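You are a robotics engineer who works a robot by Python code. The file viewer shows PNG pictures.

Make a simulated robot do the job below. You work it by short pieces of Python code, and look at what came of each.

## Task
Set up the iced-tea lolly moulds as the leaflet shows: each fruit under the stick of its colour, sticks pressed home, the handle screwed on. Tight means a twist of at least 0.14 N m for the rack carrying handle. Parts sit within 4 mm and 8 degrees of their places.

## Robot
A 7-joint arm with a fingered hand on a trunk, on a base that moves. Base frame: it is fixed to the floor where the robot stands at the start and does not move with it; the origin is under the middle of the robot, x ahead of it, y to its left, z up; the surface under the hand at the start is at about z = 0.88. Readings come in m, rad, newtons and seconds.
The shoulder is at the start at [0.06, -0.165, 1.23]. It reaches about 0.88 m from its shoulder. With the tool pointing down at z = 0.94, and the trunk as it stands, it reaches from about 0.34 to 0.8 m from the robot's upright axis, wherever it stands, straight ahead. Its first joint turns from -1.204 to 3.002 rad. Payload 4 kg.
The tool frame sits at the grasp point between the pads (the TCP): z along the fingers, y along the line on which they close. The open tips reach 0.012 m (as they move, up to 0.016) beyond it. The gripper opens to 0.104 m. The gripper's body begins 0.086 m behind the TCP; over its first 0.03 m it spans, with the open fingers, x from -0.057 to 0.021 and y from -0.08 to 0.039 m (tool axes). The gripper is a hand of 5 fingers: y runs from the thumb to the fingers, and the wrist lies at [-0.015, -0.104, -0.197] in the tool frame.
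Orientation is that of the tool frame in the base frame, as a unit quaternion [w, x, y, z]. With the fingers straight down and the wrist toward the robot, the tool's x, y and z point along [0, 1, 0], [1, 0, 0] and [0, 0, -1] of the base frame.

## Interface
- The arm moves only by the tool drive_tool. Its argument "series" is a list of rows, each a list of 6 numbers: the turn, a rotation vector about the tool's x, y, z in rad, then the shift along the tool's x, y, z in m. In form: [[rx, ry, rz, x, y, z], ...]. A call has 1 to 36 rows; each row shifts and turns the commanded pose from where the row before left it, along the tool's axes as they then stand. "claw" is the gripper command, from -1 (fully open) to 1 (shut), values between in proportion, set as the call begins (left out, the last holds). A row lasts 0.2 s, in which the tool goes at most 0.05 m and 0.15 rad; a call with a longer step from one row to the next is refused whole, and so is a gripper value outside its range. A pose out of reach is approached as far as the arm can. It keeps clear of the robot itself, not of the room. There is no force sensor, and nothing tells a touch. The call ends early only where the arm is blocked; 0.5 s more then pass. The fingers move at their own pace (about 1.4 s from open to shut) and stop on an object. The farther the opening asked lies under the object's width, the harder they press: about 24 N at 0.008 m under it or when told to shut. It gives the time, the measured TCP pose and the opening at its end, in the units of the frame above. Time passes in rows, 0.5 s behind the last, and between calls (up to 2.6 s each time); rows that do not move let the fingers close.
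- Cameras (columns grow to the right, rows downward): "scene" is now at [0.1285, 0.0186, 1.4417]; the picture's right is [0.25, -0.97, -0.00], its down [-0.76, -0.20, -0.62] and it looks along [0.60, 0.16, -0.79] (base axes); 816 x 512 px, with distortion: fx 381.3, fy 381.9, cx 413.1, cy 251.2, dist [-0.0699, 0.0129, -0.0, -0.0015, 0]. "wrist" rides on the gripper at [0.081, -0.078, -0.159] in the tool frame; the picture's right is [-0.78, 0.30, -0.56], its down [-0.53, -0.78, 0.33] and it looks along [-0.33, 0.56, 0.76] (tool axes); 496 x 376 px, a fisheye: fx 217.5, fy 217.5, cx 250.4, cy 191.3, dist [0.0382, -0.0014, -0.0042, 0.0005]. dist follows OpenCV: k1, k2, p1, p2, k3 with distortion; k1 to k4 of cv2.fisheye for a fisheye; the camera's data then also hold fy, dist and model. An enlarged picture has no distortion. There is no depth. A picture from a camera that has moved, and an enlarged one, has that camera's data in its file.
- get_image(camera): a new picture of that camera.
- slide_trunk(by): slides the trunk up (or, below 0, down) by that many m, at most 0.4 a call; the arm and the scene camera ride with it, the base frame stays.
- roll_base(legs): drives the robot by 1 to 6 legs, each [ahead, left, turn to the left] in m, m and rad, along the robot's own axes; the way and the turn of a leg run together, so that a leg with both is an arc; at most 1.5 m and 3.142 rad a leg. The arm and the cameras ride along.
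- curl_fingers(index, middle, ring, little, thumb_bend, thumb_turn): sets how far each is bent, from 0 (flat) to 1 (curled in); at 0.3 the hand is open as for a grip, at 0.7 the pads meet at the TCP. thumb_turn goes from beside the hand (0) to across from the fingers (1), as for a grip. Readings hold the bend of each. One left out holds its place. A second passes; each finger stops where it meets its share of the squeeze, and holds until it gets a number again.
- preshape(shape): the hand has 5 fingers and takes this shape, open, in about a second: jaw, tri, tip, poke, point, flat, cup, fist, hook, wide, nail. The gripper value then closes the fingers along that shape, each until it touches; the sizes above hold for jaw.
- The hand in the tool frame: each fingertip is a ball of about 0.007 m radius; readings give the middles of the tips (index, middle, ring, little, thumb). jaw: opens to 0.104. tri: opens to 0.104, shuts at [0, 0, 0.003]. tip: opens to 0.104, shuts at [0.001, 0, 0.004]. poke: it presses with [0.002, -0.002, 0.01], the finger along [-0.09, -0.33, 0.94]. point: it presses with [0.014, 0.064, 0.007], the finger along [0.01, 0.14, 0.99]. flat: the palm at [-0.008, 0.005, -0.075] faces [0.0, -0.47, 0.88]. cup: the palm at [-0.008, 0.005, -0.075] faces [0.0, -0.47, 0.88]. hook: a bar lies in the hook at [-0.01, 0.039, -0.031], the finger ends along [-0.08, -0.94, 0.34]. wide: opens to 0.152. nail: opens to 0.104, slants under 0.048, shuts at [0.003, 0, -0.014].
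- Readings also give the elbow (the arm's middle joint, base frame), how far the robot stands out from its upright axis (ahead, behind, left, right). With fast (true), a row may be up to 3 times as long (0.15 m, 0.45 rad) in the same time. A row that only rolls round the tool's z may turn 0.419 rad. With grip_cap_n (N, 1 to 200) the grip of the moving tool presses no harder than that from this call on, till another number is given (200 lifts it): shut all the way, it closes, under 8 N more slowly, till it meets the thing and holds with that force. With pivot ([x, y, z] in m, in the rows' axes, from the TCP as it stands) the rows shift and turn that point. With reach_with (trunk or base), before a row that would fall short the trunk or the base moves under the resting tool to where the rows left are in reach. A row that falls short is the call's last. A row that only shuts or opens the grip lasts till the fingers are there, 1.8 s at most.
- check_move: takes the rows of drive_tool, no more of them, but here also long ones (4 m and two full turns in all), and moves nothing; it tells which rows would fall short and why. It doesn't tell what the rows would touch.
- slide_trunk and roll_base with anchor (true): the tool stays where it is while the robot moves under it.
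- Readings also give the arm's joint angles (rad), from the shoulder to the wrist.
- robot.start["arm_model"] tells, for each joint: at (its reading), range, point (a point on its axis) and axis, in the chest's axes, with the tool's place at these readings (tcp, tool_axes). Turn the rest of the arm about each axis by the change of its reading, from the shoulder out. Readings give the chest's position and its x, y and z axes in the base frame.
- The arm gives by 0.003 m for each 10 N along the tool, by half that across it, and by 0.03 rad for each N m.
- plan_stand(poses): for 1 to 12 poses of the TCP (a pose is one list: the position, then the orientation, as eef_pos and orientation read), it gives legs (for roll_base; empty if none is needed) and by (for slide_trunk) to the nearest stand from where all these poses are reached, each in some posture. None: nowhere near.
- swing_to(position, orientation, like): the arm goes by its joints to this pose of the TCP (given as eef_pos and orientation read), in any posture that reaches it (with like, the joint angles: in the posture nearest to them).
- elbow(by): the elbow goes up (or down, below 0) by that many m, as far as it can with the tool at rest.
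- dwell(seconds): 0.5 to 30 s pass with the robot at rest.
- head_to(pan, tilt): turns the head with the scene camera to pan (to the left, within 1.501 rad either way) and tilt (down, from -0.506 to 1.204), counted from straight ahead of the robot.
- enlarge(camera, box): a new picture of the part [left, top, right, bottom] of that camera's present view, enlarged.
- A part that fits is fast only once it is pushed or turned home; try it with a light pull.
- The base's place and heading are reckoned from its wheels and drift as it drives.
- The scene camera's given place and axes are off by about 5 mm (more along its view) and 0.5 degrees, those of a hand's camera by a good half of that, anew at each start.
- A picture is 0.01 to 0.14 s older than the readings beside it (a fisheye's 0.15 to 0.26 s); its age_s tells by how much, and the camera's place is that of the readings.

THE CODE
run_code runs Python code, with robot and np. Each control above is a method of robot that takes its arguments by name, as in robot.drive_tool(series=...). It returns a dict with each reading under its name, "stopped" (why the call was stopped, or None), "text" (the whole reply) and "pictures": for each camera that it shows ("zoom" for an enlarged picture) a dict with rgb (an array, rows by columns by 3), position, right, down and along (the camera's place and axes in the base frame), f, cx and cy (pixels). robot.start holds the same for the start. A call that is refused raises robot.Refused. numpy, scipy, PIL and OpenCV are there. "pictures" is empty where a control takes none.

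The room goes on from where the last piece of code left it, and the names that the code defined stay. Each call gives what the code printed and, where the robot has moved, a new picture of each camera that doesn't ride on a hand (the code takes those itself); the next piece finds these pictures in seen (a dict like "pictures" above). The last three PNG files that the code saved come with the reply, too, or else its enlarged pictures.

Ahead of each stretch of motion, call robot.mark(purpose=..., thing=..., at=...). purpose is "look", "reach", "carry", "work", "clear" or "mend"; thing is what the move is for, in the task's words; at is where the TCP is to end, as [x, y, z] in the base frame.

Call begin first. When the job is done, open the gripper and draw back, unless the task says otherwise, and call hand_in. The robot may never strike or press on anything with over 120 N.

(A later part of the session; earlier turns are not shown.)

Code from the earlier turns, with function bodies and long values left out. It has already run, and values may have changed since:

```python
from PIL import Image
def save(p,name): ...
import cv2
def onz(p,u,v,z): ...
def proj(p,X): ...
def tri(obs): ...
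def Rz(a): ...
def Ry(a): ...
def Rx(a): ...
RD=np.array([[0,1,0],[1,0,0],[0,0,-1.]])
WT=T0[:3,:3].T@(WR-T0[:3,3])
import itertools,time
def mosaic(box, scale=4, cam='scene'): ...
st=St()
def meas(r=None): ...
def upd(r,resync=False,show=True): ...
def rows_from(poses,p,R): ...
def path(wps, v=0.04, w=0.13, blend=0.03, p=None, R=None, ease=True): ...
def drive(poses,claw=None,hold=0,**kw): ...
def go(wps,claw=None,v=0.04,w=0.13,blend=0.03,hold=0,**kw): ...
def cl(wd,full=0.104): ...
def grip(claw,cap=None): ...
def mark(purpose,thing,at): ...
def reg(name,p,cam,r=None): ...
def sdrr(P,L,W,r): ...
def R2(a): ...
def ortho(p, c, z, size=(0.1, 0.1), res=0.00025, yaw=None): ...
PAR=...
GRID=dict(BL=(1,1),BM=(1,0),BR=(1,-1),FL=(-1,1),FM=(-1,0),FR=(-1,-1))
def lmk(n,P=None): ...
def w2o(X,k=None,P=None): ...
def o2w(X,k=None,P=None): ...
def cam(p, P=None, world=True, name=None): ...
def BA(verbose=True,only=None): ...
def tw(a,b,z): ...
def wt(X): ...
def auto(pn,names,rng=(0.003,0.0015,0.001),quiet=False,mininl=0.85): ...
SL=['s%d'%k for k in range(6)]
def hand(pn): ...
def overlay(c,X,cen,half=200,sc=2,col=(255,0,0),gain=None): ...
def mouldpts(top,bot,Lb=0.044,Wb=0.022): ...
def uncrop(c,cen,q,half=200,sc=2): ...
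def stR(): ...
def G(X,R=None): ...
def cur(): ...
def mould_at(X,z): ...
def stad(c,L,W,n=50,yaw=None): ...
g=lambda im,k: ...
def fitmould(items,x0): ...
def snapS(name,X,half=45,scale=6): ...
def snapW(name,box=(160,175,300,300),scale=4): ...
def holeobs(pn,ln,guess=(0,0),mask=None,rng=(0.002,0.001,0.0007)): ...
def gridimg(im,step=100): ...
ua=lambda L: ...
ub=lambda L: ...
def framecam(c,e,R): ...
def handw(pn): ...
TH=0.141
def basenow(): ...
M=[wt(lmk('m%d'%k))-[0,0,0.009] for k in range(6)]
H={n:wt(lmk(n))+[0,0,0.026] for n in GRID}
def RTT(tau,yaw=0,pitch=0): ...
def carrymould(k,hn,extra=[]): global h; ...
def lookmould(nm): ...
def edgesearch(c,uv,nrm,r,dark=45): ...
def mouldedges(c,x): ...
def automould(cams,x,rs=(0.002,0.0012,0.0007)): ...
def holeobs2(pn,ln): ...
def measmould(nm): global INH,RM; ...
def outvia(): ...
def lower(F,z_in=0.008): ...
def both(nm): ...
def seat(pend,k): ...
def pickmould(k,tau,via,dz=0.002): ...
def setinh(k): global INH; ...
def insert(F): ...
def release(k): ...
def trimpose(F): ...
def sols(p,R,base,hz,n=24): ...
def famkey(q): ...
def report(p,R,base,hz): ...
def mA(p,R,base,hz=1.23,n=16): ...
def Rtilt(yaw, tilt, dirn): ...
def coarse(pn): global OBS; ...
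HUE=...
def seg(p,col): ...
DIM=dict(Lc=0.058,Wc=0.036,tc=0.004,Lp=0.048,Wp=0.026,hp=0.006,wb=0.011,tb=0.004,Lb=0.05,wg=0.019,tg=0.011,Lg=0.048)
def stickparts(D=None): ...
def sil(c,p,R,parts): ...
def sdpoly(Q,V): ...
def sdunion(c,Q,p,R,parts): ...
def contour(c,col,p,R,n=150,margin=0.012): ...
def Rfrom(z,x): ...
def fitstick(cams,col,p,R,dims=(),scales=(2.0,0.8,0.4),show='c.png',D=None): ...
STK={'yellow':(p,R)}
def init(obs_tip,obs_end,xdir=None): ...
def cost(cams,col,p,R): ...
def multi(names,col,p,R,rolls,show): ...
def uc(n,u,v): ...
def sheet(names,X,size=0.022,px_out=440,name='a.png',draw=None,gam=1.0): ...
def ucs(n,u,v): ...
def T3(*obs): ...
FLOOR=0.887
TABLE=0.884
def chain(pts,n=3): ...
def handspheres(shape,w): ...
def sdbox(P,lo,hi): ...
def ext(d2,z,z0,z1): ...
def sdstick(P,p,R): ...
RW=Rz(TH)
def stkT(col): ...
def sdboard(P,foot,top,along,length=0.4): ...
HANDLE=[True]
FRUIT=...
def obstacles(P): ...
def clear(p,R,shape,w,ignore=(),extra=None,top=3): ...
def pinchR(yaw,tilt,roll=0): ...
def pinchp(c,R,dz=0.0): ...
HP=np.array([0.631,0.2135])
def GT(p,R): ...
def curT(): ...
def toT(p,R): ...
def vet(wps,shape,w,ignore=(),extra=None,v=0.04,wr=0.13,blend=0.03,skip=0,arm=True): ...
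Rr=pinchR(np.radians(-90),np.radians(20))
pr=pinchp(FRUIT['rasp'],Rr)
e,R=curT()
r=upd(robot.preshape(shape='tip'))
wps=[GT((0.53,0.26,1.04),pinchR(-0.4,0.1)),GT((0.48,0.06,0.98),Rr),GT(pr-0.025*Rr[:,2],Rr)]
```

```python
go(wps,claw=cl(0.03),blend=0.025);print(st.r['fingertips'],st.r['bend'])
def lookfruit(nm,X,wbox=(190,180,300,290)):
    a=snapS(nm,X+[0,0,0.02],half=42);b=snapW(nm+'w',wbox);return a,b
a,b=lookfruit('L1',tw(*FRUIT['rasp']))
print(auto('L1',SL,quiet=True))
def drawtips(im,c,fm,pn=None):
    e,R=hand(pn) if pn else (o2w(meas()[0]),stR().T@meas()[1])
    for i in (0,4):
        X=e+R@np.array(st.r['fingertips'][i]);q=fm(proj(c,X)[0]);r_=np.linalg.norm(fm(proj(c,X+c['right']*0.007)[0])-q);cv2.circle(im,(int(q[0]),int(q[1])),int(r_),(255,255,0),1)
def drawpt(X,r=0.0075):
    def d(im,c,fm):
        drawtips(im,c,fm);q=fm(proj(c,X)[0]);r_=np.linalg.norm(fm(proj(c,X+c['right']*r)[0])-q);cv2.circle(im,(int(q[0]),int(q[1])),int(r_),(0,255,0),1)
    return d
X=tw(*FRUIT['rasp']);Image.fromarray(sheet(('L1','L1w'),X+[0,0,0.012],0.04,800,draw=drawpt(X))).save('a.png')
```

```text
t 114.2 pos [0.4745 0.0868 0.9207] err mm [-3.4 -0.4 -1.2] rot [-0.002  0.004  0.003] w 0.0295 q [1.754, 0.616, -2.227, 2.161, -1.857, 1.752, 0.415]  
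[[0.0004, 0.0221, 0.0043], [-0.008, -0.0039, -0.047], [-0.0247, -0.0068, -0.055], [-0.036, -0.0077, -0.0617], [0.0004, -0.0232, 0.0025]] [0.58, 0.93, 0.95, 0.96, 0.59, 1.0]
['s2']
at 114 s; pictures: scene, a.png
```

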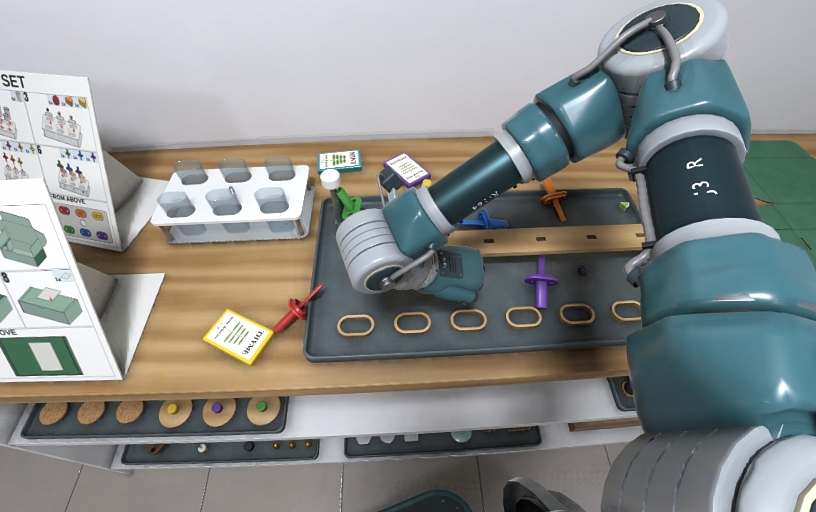

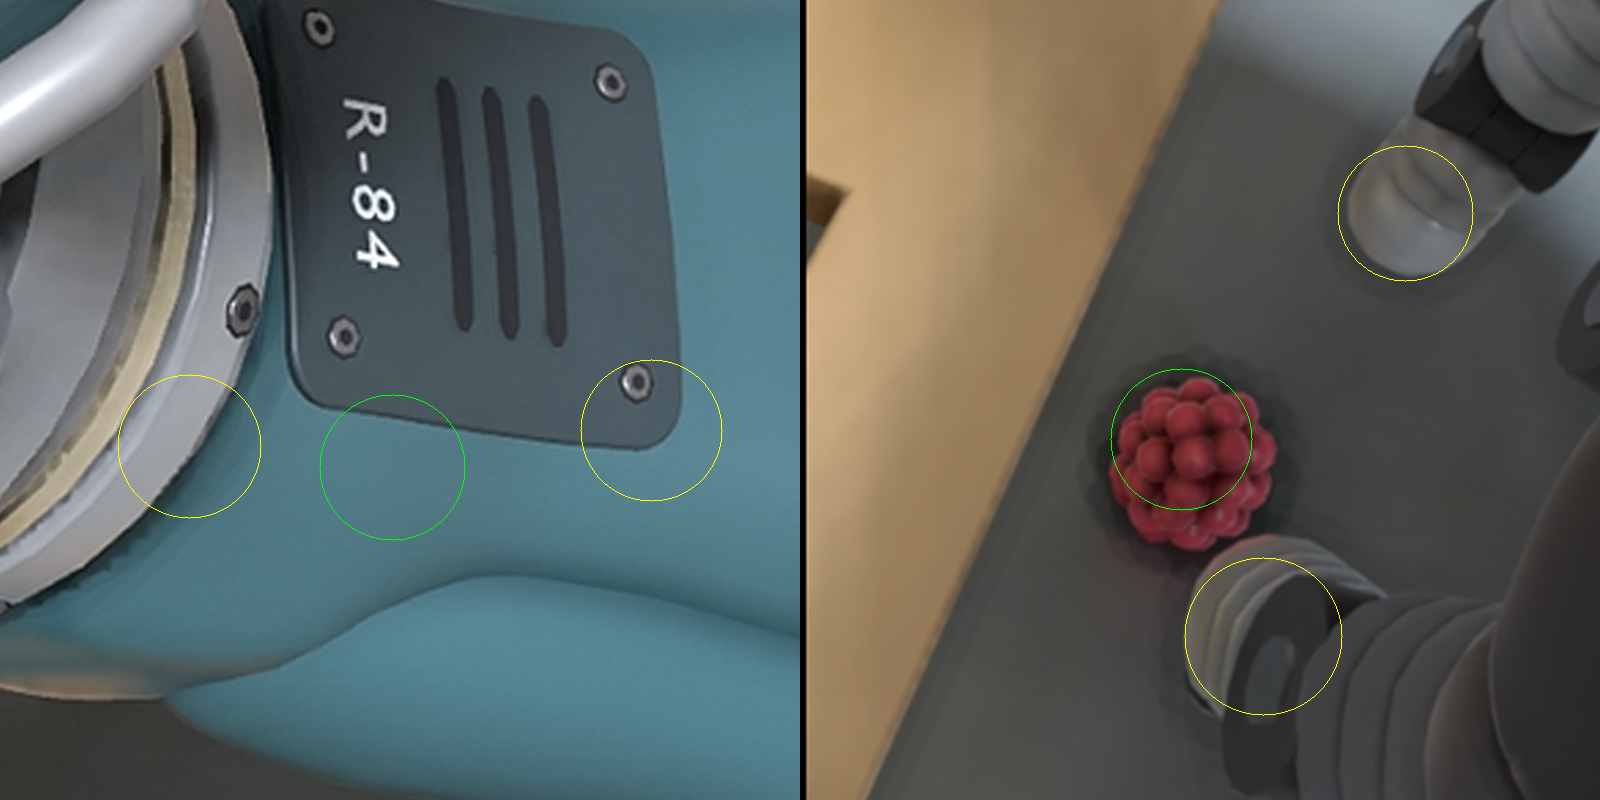

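```python
L2w=reg('L2w',mosaic([90,80,300,330],4,'wrist'),'wrist');print(auto('L2w',SL));save(L2w,'a.png')
print(L2w['position'],b['position'],handw('L2w')[0],hand('L2w')[0],cur()[0])
```

```text
L2w s0 [-2.2  1.6] [1.7176 0.0161 0.0082] 0.88 
L2w s1 [-2.   1.8] [1.7167 0.0162 0.0082] 1.0 
L2w s2 [-1.7  1.6] [1.7043 0.0162 0.0082] 0.99 
L2w s3 [-1.6  1.6] [1.7113 0.0159 0.0082] 0.99 
code15:50: RuntimeWarning: invalid value encountered in divide
  j=D.argmax(1);s=D.max(1);E=Q[np.arange(len(j)),j];wt=np.clip(s/np.percentile(s,70),0,1)
Traceback (most recent call last):
  File "code71", line 2, in <module>
    L2w=reg('L2w',mosaic([90,80,300,330],4,'wrist'),'wrist');print(auto('L2w',SL));save(L2w,'a.png')
                                                                   ~~~~^^^^^^^^^^
  File "code22", line 10, in auto
    f=fitrr(c,X,X[2],YV,*a,rng=rng)
  File "code15", line 54, in fitrr
    o=least_squares(f,x[fr],loss='cauchy',f_scale=max(0.15,g*1000/6),x_scale=np.array([1e-3,1e-3,.02,1e-3,1e-3])[fr]);x[fr]=o.x
ValueError: Residuals are not finite in the initial point.
at 114 s; pictures: 406_zoom.png, 407_zoom.png, 408_zoom.png
```

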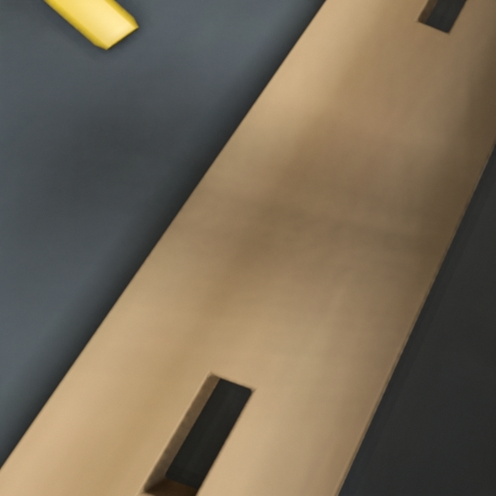

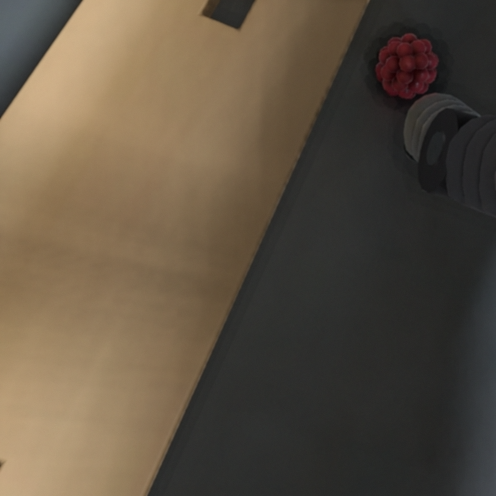

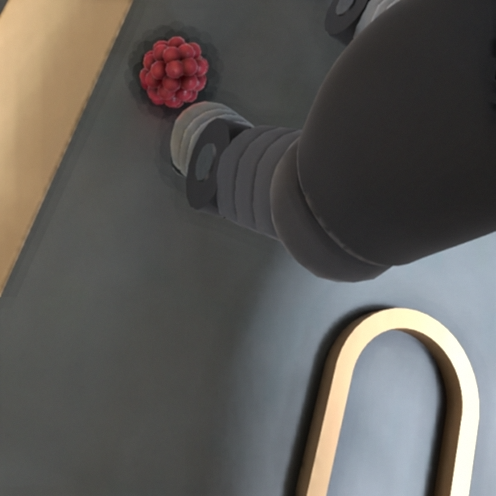

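```python
_auto=auto
def auto(pn,names,**kw):
    out=[]
    for n in names:
        try: out+=_auto(pn,[n],**kw)
        except ValueError: pass
    return out
BA();print(PAR['n_L2w']*1000)
def blob(c,X,col,r=0.012):
    m=seg(c,col);u,v=proj(c,X)[0];px=c['f']/((X-c['position'])@c['along']);yy,xx=np.nonzero(m);k=np.hypot(xx-u,yy-v)<r*px*1.3
    hull=cv2.convexHull(np.c_[xx[k],yy[k]].astype(np.float32));Mo=cv2.moments(hull);return Mo['m10']/Mo['m00'],Mo['m01']/Mo['m00'],2*np.sqrt(Mo['m00']/np.pi)/px
HUE['rasp']=(350,18,0.45)
obs=[(cam(n),*blob(cam(n),X,'rasp')) for n in ('L2w','J1w','J1','H0w','MW0')];print([o[3] for o in obs])
Xr,e=tri([o[:3] for o in obs]);print(wt(Xr),np.round(e,4))
e,R=handw('L2w');print('hand',wt(e),'cmd',curT()[0],'berry in tool',R.T@(Xr-e))
```

```text
ms [ 0.0003  0.0045  0.0062  0.0005  0.0013 -0.0023] +- [0.7 1.1 0.8 1.5 0.9 0.9]
mw [ 0.002  -0.0021  0.0046 -0.0003 -0.0004 -0.0003] +- [0.5 0.5 0.7 1.2 1.4 0.9]
rack [0.6127 0.5015 0.9423 0.141  0.085  0.084 ] +- [0.7 0.6 0.7 1.5 0.1 0.2]
slots [0.5127 0.2082 0.9441 0.1429 0.0881] +- [0.6 0.5 0.8 1.2 0.1]
moulds [0.3925 0.2355 0.9761] +- [0.6 0.5 0.8]
st1 [ 0.0012 -0.0096 -0.0101] +- [0.4 0.4 1.1]
st2 [ 0.0025 -0.0099 -0.0159] +- [0.5 0.5 1.1]
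{'A1': 0.2, 'A1w': 0.3, 'B1': 0.2, 'B1w': 0.3, 'B3': 0.2, 'B3w': 0.0, 'C2': 0.1, 'C2b': 0.2, 'C2w': 0.1, 'C3w': 0.2, 'C4': 0.2, 'C4w': 0.1, 'D1': 0.2, 'E1': 0.2, 'E1w': 0.5, 'F1': 0.0, 'F1w': 0.4, 'G1b': 0.0, 'G1c': 0.3, 'H0w': 0.3, 'H1': 0.0, 'H1w': 0.4, 'I0w': 0.2, 'I1w': 0.4, 'J1': 0.2, 'J1w': 0.2, 'K0w': 0.2, 'K1w': 0.3, 'L1': 0.0, 'L2w': 0.4, 'MS0': 0.2, 'MS1': 0.1, 'MS3': 0.2, 'MW0': 0.6, 'MW1': 0.1, 'tips': 5.3} cost 20.1
[-0.3701 -0.6831  0.7167 -0.3107  0.2621  1.1128]
[np.float64(0.017243960440148247), np.float64(0.01799666680416492), np.float64(0.017168350592514807), np.float64(0.01851327088035576), np.float64(0.017053909855616927)]
[0.4969 0.0301 0.8932] [0.0001 0.0001 0.0001 0.0001 0.0001]
hand [0.4847 0.0274 0.922 ] cmd [0.4874 0.0284 0.9219] berry in tool [ 0.0017 -0.0027  0.0312]
at 114 s; pictures: none, as the robot has not moved
```

```python
PC=np.array([0.0005,-0.0005,0.0035])
def downto(X,pn,zt=0.8953,v=0.008):
    e,R=handw(pn);d=np.r_[X[:2],zt]-(e+R@PC);d=stR()@d
    ax=st.R[:,2];L=d@ax;lat=d-L*ax;print('shift mm',(d*1000).round(1))
    go([(st.p+lat+ax*L*0.35,None),(st.p+d,None)],v=v,blend=0.002)
downto(Xr,'L2w')
b=snapW('L3w',(190,190,296,296));Image.fromarray(sheet(('L3w',),Xr,0.035,800,draw=drawpt(Xr))).save('a.png')
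```

```text
shift mm [ 10.2   3.5 -23.6]
t 115.6 pos [0.4876 0.0907 0.8985] err mm [-0.5  0.1  0.2] rot [-0.002  0.004  0.003] w 0.0294 q [1.705, 0.593, -2.243, 2.086, -1.901, 1.716, 0.391]
at 116 s; pictures: scene, a.png
```

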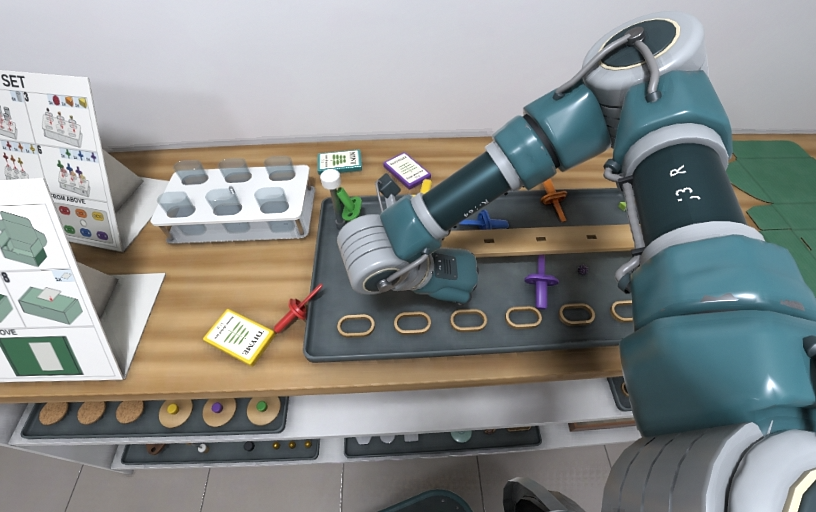

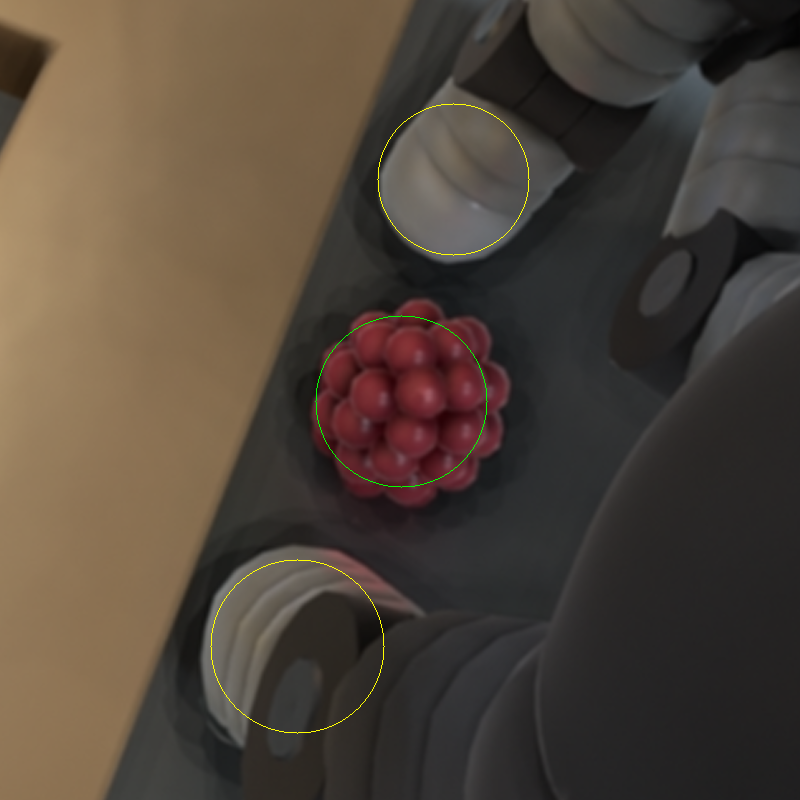

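```python
def offs(pn,uv,z):
    c=cam(pn);X=onz(c,*uv,z);e,R=handw(pn);d=X-(e+R@PC);print('offset mm (table)',(wt(d)*1000).round(1),'tool',(R.T@d*1000).round(1));return d
d=offs('L3w',blob(cam('L3w'),Xr,'rasp')[:2],Xr[2])
drive([(st.p+stR()@np.r_[d[:2],0],st.R)])
r=grip(1,cap=4)
b=snapW('L4w',(190,190,296,296));Image.fromarray(sheet(('L4w',),Xr,0.035,800,draw=drawpt(Xr))).save('a.png')
```

```text
offset mm (table) [-2.5 -1.6 -1.9] tool [-3.   1.6  1. ]
t 116.1 pos [0.4859 0.0889 0.8989] err mm [0.  0.2 0.6] rot [0.001 0.003 0.005] w 0.0296 q [1.705, 0.6, -2.244, 2.094, -1.906, 1.714, 0.396]  
t 116.8 pos [0.4861 0.0886 0.8984] err mm [ 0.2 -0.1  0.1] rot [0.001 0.003 0.005] w 0.0148 q [1.707, 0.6, -2.244, 2.096, -1.906, 1.714, 0.398]  
bend [0.64, 0.93, 0.95, 0.96, 0.63, 1.0] tips [[0.0001, 0.0137, 0.0047], [-0.008, -0.0039, -0.047], [-0.0247, -0.0068, -0.055], [-0.036, -0.0077, -0.0617], [0.0004, -0.0182, 0.0038]]
at 117 s; pictures: scene, a.png
```

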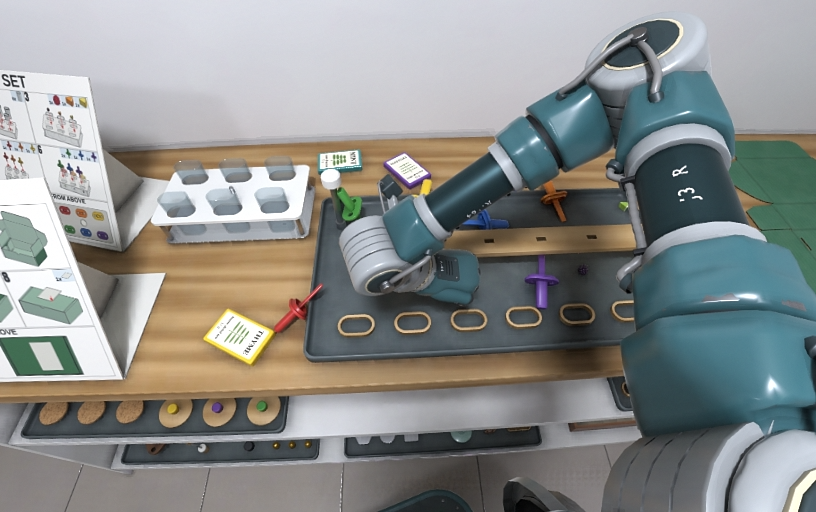

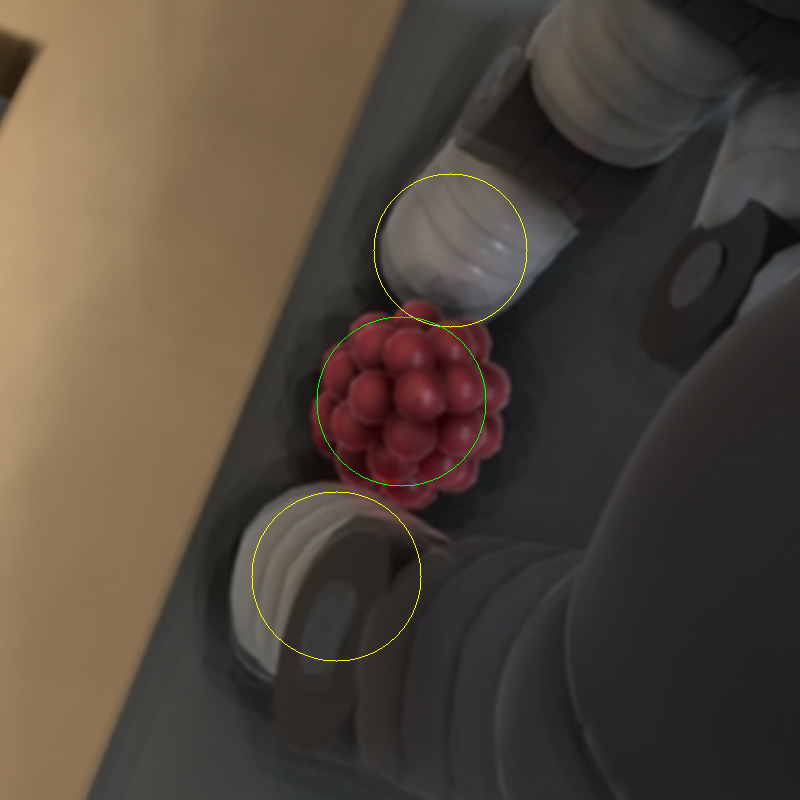

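```python
def relpose(hn,R,zc=0.9885,pc=None): return np.r_[H[hn][:2],zc]-R@(PC if pc is None else pc)
H={n:wt(lmk(n))+[0,0,0.026] for n in GRID}
def searchrel(hn,yaws,tilts=(0,0.25,0.5),rolls=(-0.3,-0.15,0,0.15,0.3),top=5):
    res=[]
    for y,t,ro in itertools.product(yaws,tilts,rolls):
        R=pinchR(np.radians(y),t,ro);p=relpose(hn,R);m,q=mA(p,R,basenow(),st.r['chest position'][2])
        if m>0.1: res.append((m,y,t,ro,q.round(2).tolist(),clear(p,R,'tip',0.028,top=2)))
    res.sort(key=lambda r:-r[0]);return res[:top]
for r_ in searchrel('BL',(-15,0,15,30)): print(r_)
mark('carry','raspberry',w2o(np.r_[lmk('BL')[:2],0.99]))
e,R=curT();go([GT(e+[-0.004,0,0.012],R),GT(e+[-0.014,0,0.035],R)],v=0.012,blend=0.004)
b=snapW('L5w',(190,190,296,296));save(b,'a.png');print(st.r['fingertips'])
```

```text
(0.35, 30, 0.5, -0.3, [1.44, -0.05, -1.72, 0.61, -1.82, 0.37, -2.22], [(-1.5, 'mould BL', 'thumb'), (27.1, 'mould BM', 'little')])
(0.33, 15, 0.5, -0.3, [1.45, -0.07, -1.75, 0.73, -2.4, 0.58, -1.48], [(-0.4, 'mould BL', 'thumb'), (24.1, 'mould BM', 'little')])
(0.28, 15, 0.5, -0.15, [1.46, -0.12, -1.71, 0.54, -1.93, 0.56, -1.96], [(1.8, 'mould BL', 'thumb'), (25.3, 'mould BM', 'little')])
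(0.28, 30, 0.25, -0.3, [1.46, -0.12, -1.72, 0.58, -2.04, 0.52, -2.19], [(-2.2, 'mould BL', 'thumb'), (32.0, 'rack', 'thumb')])
(0.23, 0, 0.5, -0.3, [1.44, -0.17, -1.76, 0.67, -2.53, 0.83, -1.21], [(-0.4, 'mould BL', 'thumb'), (24.1, 'mould BM', 'little')])
t 118.4 pos [0.4719 0.0857 0.9333] err mm [-0.1 -1.2 -0. ] rot [-0.002  0.004  0.003] w 0.0047 q [1.77, 0.625, -2.206, 2.182, -1.838, 1.775, 0.415]  
[[0.0014, 0.0102, 0.0052], [-0.0073, -0.0043, -0.0521], [-0.0244, -0.0058, -0.0599], [-0.0359, -0.0068, -0.0672], [0.0006, -0.0153, 0.0037]]
at 118 s; pictures: scene, a.png
```

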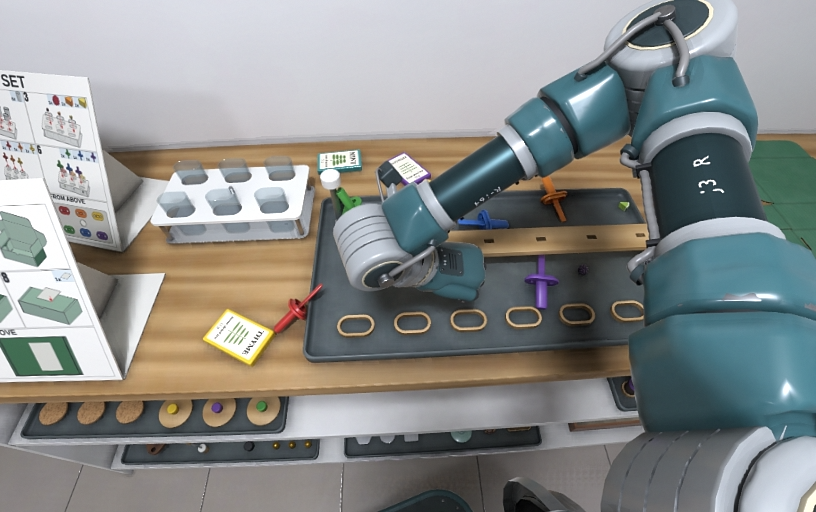

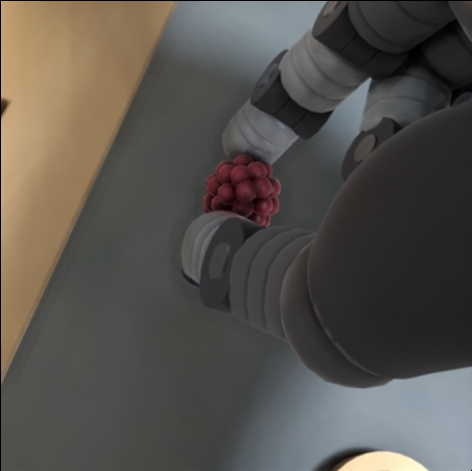

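```python
Rl=pinchR(np.radians(15),0.5,-0.25);pcb=np.array([0,-0.002,0.005]);pl=relpose('BL',Rl,0.9915,pcb)
wps=[GT((0.47,0.09,1.0),pinchR(np.radians(-60),0.35)),GT((0.55,0.29,1.04),pinchR(np.radians(0),0.45,-0.15)),GT(pl+[-0.01,-0.01,0.025],Rl),GT(pl,Rl)]
assert vet(wps,'tip',0.012,ignore=('rasp fruit',))
go(wps,blend=0.02)
def lookrel(nm,hn,col):
    h=np.r_[lmk(hn)[:2],0.978];a=snapS(nm,h,half=42);b=snapW(nm+'w',(180,180,300,300))
    def d(im,c,fm):
        for q in fm(proj(c,stad(h,0.0518,0.0298))): cv2.circle(im,(int(q[0]),int(q[1])),1,(255,0,0),-1)
    Image.fromarray(sheet((nm,nm+'w'),h+[0,0,0.005],0.04,800,draw=d)).save('a.png')
    e,R=handw(nm+'w');X0=e+R@pcb
    obs=[]
    for n in (nm,nm+'w'):
        try: obs.append((cam(n),*blob(cam(n),X0,col)[:2]))
        except Exception as ex: print(n,'fruit not seen')
    print('by the hand',(wt(X0-h)*1000).round(1))
    if len(obs)==2: X,er=tri(obs);print('fruit minus rim centre',(wt(X-h)*1000).round(1),er)
lookrel('M1','BL','rasp')
```

```text
20 rows; least clearances [((4.6, 'mould BL', 'thumb'), 19), ((19.4, 'mould BL', 'thumb'), 18), ((21.8, 'stand', 'index'), 0)]
every row is in reach

t 123.0 pos [0.6516 0.5781 0.9964] err mm [0.5 0.7 0.2] rot [-0.004 -0.001  0.   ] w 0.0066 q [1.555, -0.077, -1.967, 0.757, -2.166, 0.525, -1.454]  
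by the hand [ 0.9  1.  14.2]
fruit minus rim centre [13.2  3.1 -0.5] [0.0010547299009044959, 0.0010547299009043777]
at 123 s; pictures: scene, a.png
```

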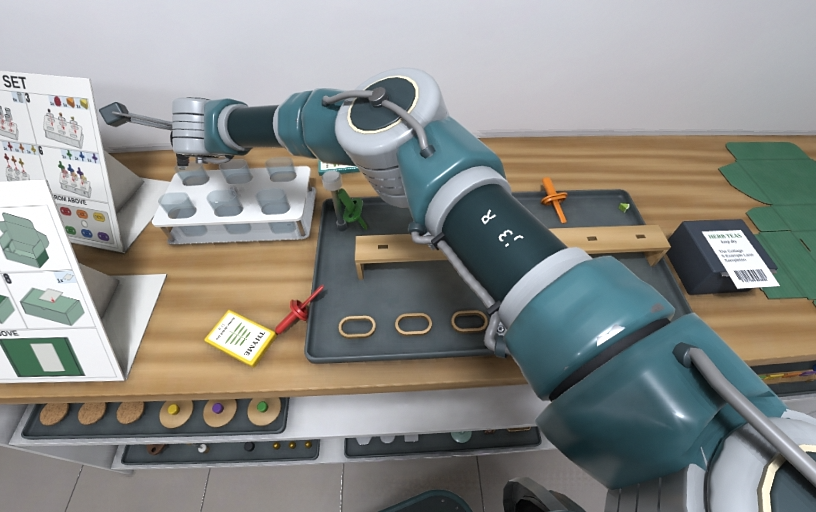

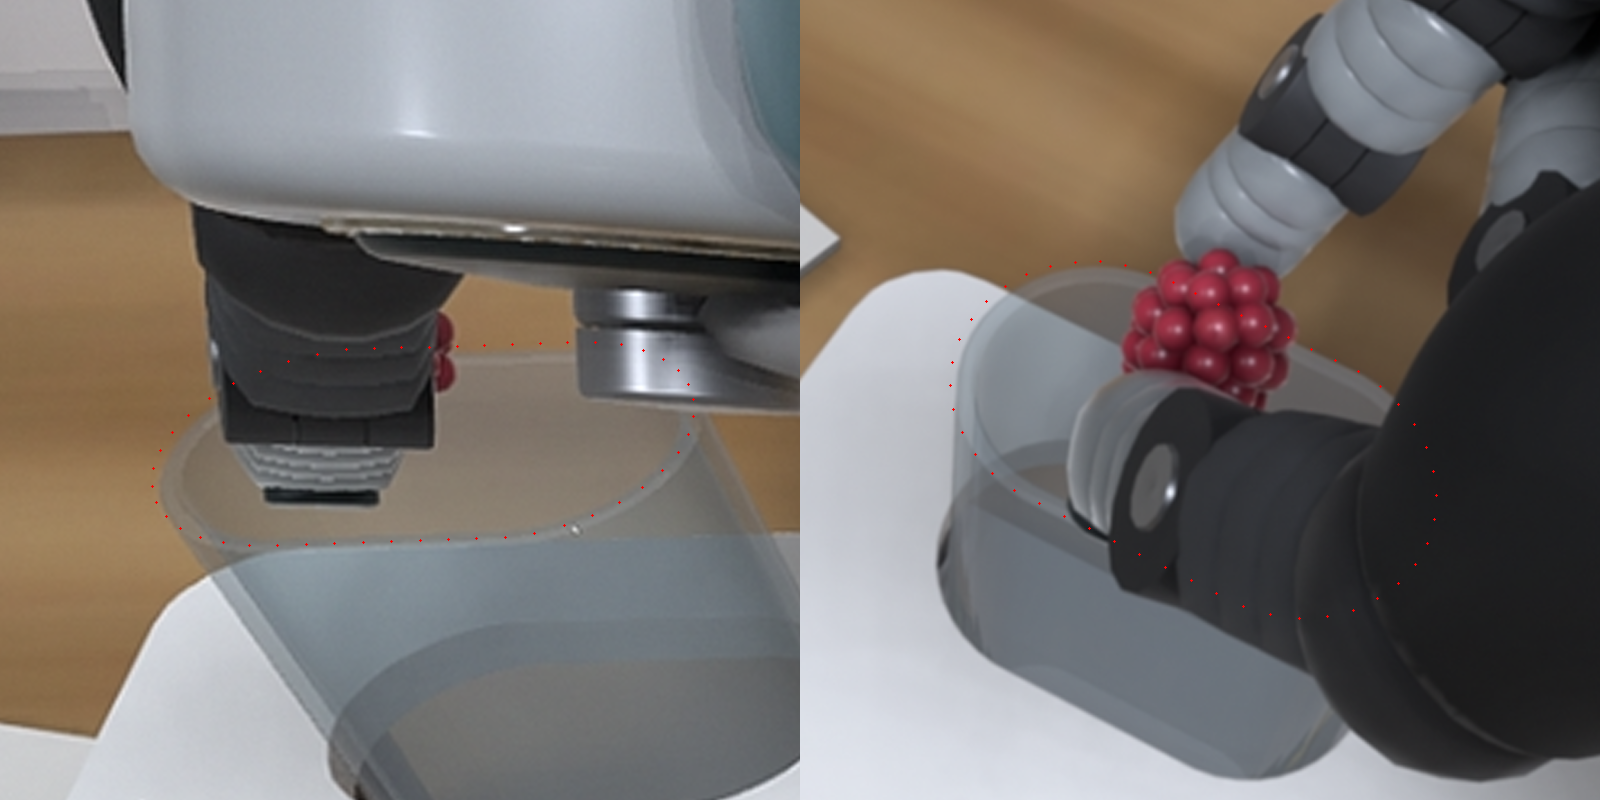

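```python
e,R=curT();drive([GT(e+[-0.0025,-0.001,-0.002],R)])
mark('clear','raspberry',st.p+[0,0,0.03]);grip(cl(0.03))
b=snapW('M2w',(170,180,300,310));save(b,'a.png')
a=snapS('M2',lmk('BL'),half=42);save(a,'b.png')
```

```text
t 124.1 pos [0.651  0.578  0.9947] err mm [2.3 1.9 0.5] rot [-0.002 -0.001 -0.003] w 0.0047 q [1.555, -0.07, -1.97, 0.775, -2.187, 0.529, -1.428]  
t 125.8 pos [0.649  0.5768 0.9924] err mm [ 0.3  0.7 -1.8] rot [-0.002 -0.001 -0.003] w 0.0297 q [1.557, -0.065, -1.97, 0.785, -2.194, 0.532, -1.419]  
bend [0.58, 0.94, 0.95, 0.96, 0.59, 1.0] tips [[0.0006, 0.0223, 0.0039], [-0.009, -0.0048, -0.0478], [-0.0252, -0.0069, -0.0551], [-0.0362, -0.0083, -0.0623], [0.0001, -0.0229, 0.0026]]
at 126 s; pictures: scene, a.png, b.png
```

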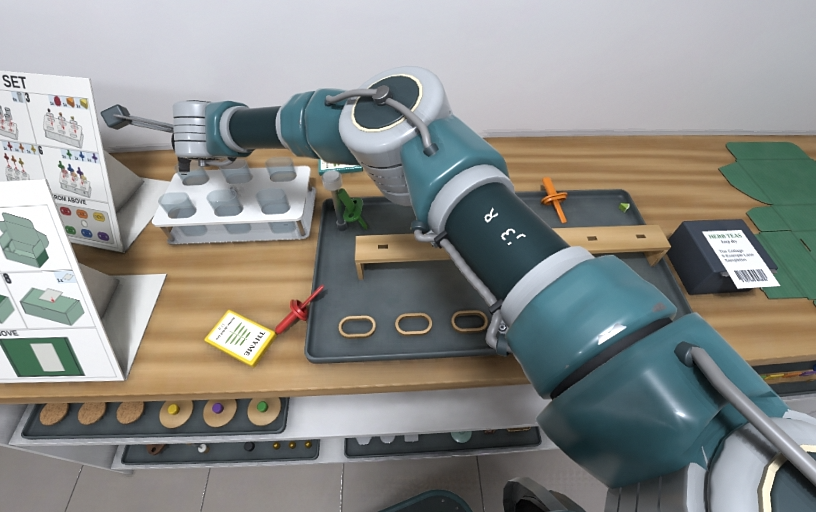

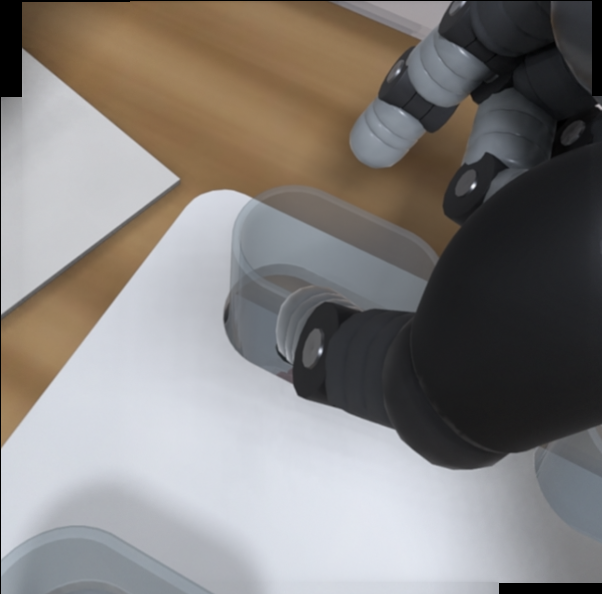

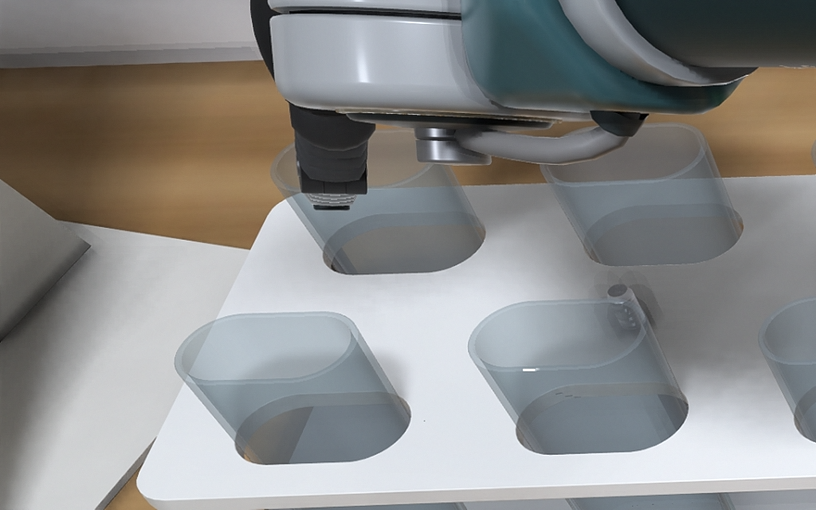

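```python
del FRUIT['rasp'];FLOOR=0.8867
def gofine(wps,final,claw=None,vf=0.009,**kw):
    a=path(wps,ease=True,**kw);b=path(final,v=vf,w=0.05,blend=0.003,p=a[-1][0],R=a[-1][1]);return drive(a+b,claw)
Rg=pinchR(np.radians(-50),0.05);cg=np.array([0.6695,-0.0372]);pg=pinchp(cg,Rg,0.0005)
print(mA(pg,Rg,basenow()),clear(pg,Rg,'tip',0.027,ignore=('lemon fruit','tipfloor')))
e,R=curT()
wps=[GT(e+[-0.01,-0.01,0.04],R),GT((0.67,0.3,1.07),pinchR(0,0.3,-0.1)),GT((0.66,0.1,1.06),pinchR(-0.5,0.1)),GT(pg+[0,0,0.07],Rg),GT(pg+[0,0,0.025],Rg)]
assert vet(wps+[GT(pg,Rg)],'tip',0.027,ignore=('tipfloor',),blend=0.02)
mark('reach','lemon piece',GT(pg,Rg)[0])
gofine(wps,[GT(pg+[0,0,0.001],Rg)],claw=cl(0.027),blend=0.02)
LEM=np.array([tw(0.6817,-0.0394,0.8987),tw(0.6693,-0.0266,0.8987),tw(0.6641,-0.0436,0.8988)])
def drawpts(Xs):
    def d(im,c,fm):
        drawtips(im,c,fm)
        for q in fm(proj(c,Xs)): cv2.circle(im,(int(q[0]),int(q[1])),3,(255,0,0),-1)
    return d
a,b=lookfruit('N1',tw(*FRUIT['lemon']));Image.fromarray(gridimg(sheet(('N1','N1w'),tw(*FRUIT['lemon']),0.035,800,draw=drawpts(LEM),gam=0.8))).save('a.png')
```

```text
(0.57, array([ 1.5141,  0.9028, -1.8992,  1.6249, -2.2515,  1.4393, -1.0455])) [(0.3, 'rim', 'index'), (17.7, 'blue stick', 'ring'), (19.3, 'floor', 'thumb')]
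18 rows; least clearances [((0.3, 'rim', 'index'), 17), ((11.1, 'rim', 'index'), 16), ((23.6, 'mould BL', 'thumb'), 0)]
every row is in reach

t 130.7 pos [0.6665 0.0436 0.9013] err mm [-0.1 -0.3  1.3] rot [-0.007  0.001  0.002] w 0.0283 q [1.707, 0.86, -2.164, 1.67, -2.155, 1.36, -0.949]
at 131 s; pictures: scene, a.png
```

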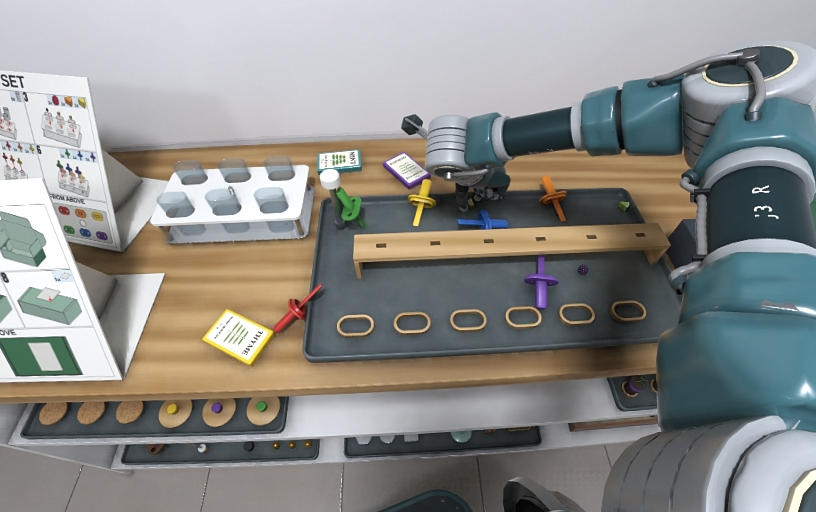

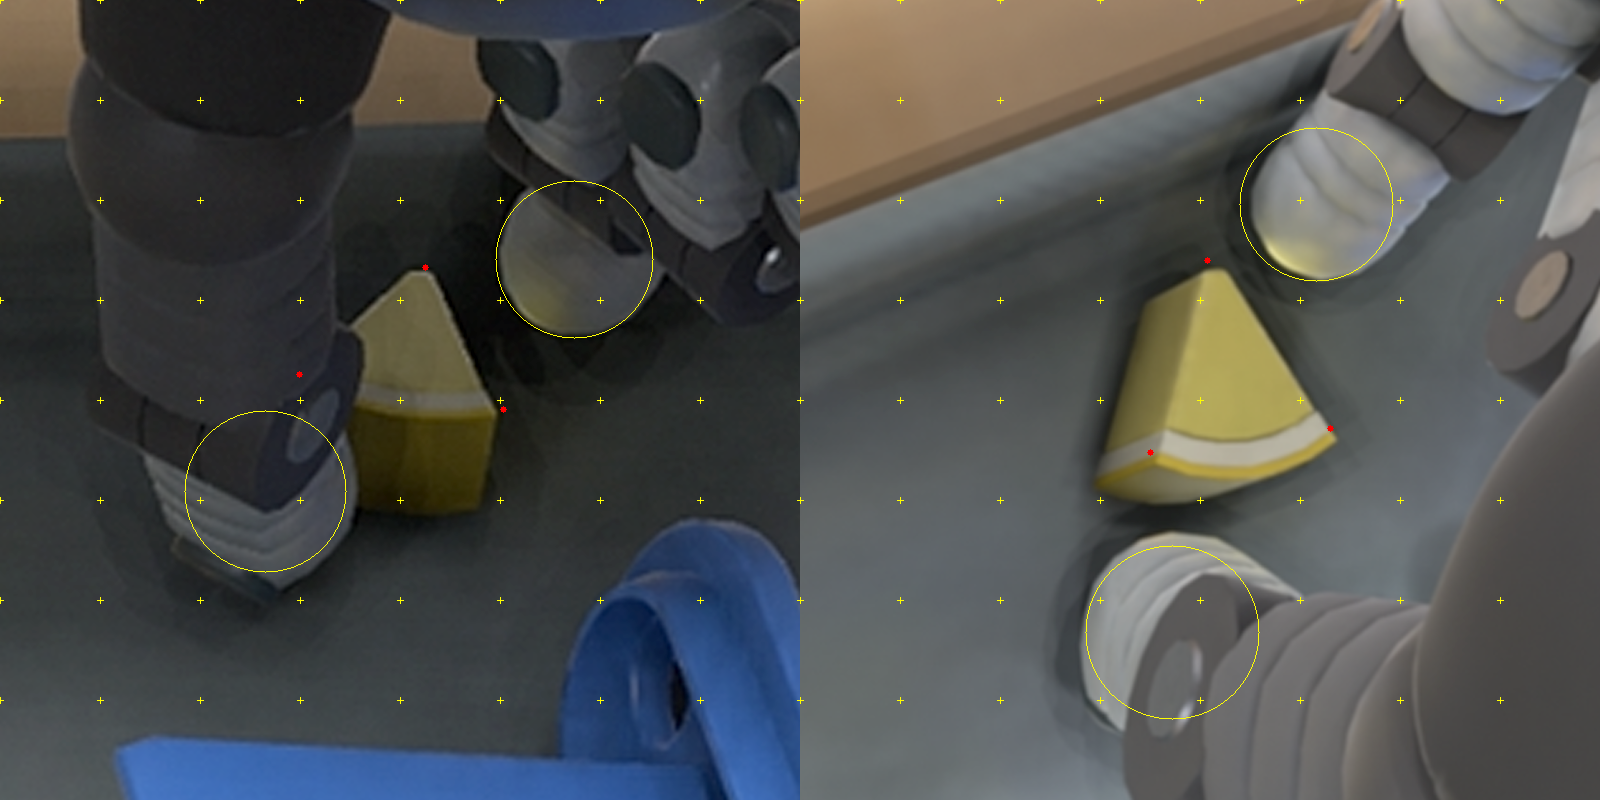

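```python
drive([(st.p-[0,0,0.0022],st.R)]);grip(1,cap=4)
mark('carry','lemon piece',w2o(np.r_[lmk('BR')[:2],0.99]))
e,R=curT();go([GT(e+[-0.001,0,0.012],R),GT(e+[-0.004,0,0.04],R)],v=0.013,blend=0.004)
b=snapW('N2w',(190,190,296,296));save(b,'a.png');print(st.r['fingertips'])
for r_ in searchrel('BR',(-90,-60,-30,0),tilts=(0,0.25,0.5),rolls=(0,)): print(r_)
```

```text
t 131.2 pos [0.6673 0.042  0.899 ] err mm [ 0.7 -1.9  1.2] rot [-0.007  0.001  0.002] w 0.0246 q [1.703, 0.86, -2.164, 1.669, -2.159, 1.356, -0.948]  
t 133.1 pos [0.6688 0.0442 0.899 ] err mm [2.2 0.3 1.2] rot [-0.005  0.002  0.002] w 0.0001 q [1.703, 0.859, -2.164, 1.663, -2.155, 1.354, -0.951]  
bend [0.7, 0.95, 0.97, 0.98, 0.7, 1.0] tips [[0.0023, 0.0025, 0.0039], [-0.0095, -0.0035, -0.0497], [-0.026, -0.0077, -0.0579], [-0.0364, -0.0082, -0.0641], [0.0, -0.0059, 0.003]]
t 134.5 pos [0.6642 0.0417 0.9385] err mm [ 1.5 -1.7  0.7] rot [-0.005  0.002  0.002] w 0.0001 q [1.778, 0.897, -2.14, 1.723, -2.121, 1.422, -0.993]  
[[0.0023, 0.0006, 0.0032], [-0.01, -0.0046, -0.048], [-0.0249, -0.0071, -0.0563], [-0.0369, -0.0082, -0.0615], [-0.0007, -0.0071, 0.0033]]
(0.74, 0, 0.5, 0, [1.55, 0.41, -1.76, 1.24, -2.12, 0.76, -1.53], [(4.5, 'mould BR', 'thumb'), (38.0, 'rack', 'thumb')])
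(0.68, 0, 0.25, 0, [1.57, 0.28, -1.74, 1.12, -2.08, 1.0, -1.7], [(4.7, 'mould BR', 'thumb'), (38.2, 'rack', 'thumb')])
(0.54, -30, 0.5, 0, [1.56, 0.26, -1.78, 1.23, -2.32, 1.19, -0.92], [(3.4, 'mould BR', 'thumb'), (38.0, 'rack', 'thumb')])
(0.53, 0, 0, 0, [1.57, 0.13, -1.72, 0.93, -2.1, 1.2, -1.88], [(4.8, 'mould BR', 'thumb'), (38.3, 'rack', 'index')])
(0.52, -30, 0.25, 0, [1.56, 0.12, -1.73, 0.98, -2.18, 1.34, -1.23], [(3.5, 'mould BR', 'thumb'), (38.2, 'rack', 'thumb')])
at 135 s; pictures: scene, a.png
```

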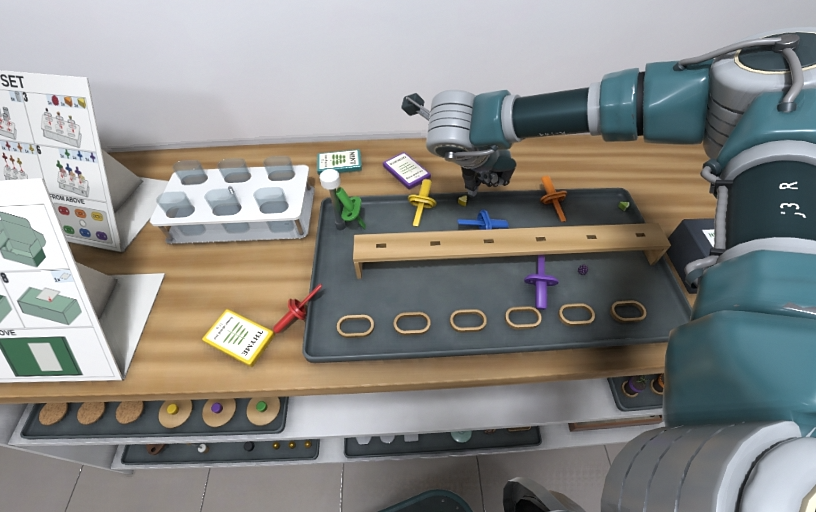

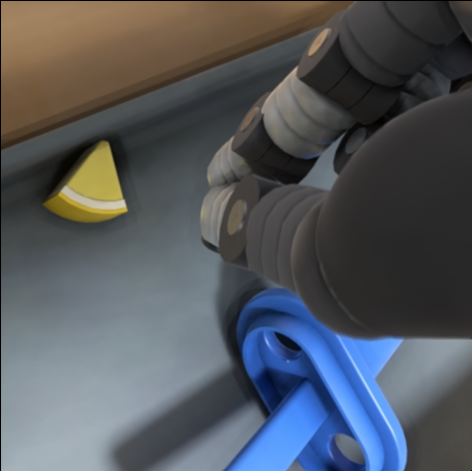

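```python
a,b=lookfruit('N3',tw(0.68,-0.02,0.893),wbox=(150,170,256,276))
Image.fromarray(gridimg(sheet(('N3','N3w'),tw(0.68,-0.025,0.893),0.03,800,gam=0.8))).save('a.png')
print(auto('N3',SL,quiet=True))
```

```text
[]
at 137 s; pictures: a.png
```

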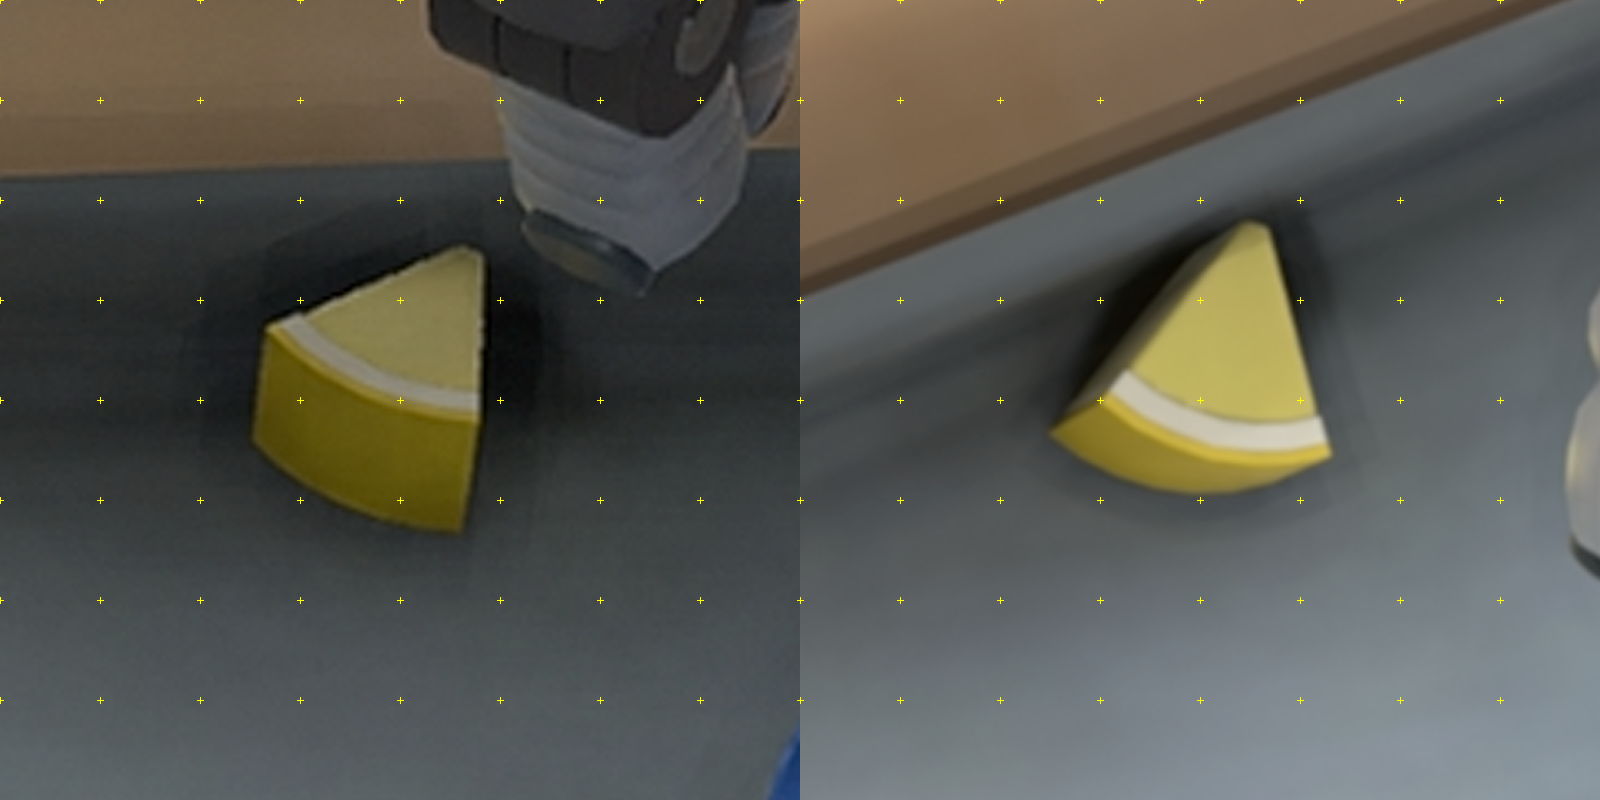

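```python
print('apex',T3(('N3',474,250),('N3w',1260-800,224)))
print('left',T3(('N3',265,329),('N3w',1101-800,399)))
print('right',T3(('N3',477,421),('N3w',1332-800,456)))
print('left low',T3(('N3',252,440),('N3w',1049-800,434)))
for z in (0.896,0.898,0.9,0.902):
    print(z,'outer edge',wt(onz(*ucs('N3',200,172),z))[0],wt(onz(*ucs('N3w',100,258),z))[0],'inner top',wt(onz(*ucs('N3w',100,310),z))[0])
print('foot of rim',wt(onz(*ucs('N3w',100,405),0.887))[0])
```

```text
apex (array([ 0.6899, -0.0314,  0.899 ]), 0.5)
left (array([ 0.6828, -0.0149,  0.8987]), 0.6)
right (array([ 0.6721, -0.0292,  0.8991]), 0.6)
left low (array([ 0.6825, -0.0149,  0.8872]), 0.5)
0.896 outer edge 0.7019817990318525 0.6978084392031206 inner top 0.6943801209922967
0.898 outer edge 0.6999361207614756 0.6975763263503225 inner top 0.6941818452160861
0.9 outer edge 0.6978904424910988 0.6973442134975245 inner top 0.6939835694398753
0.902 outer edge 0.695844764220722 0.6971121006447264 inner top 0.6937852936636646
foot of rim 0.6888491383515756
at 137 s; pictures: none, as the robot has not moved
```

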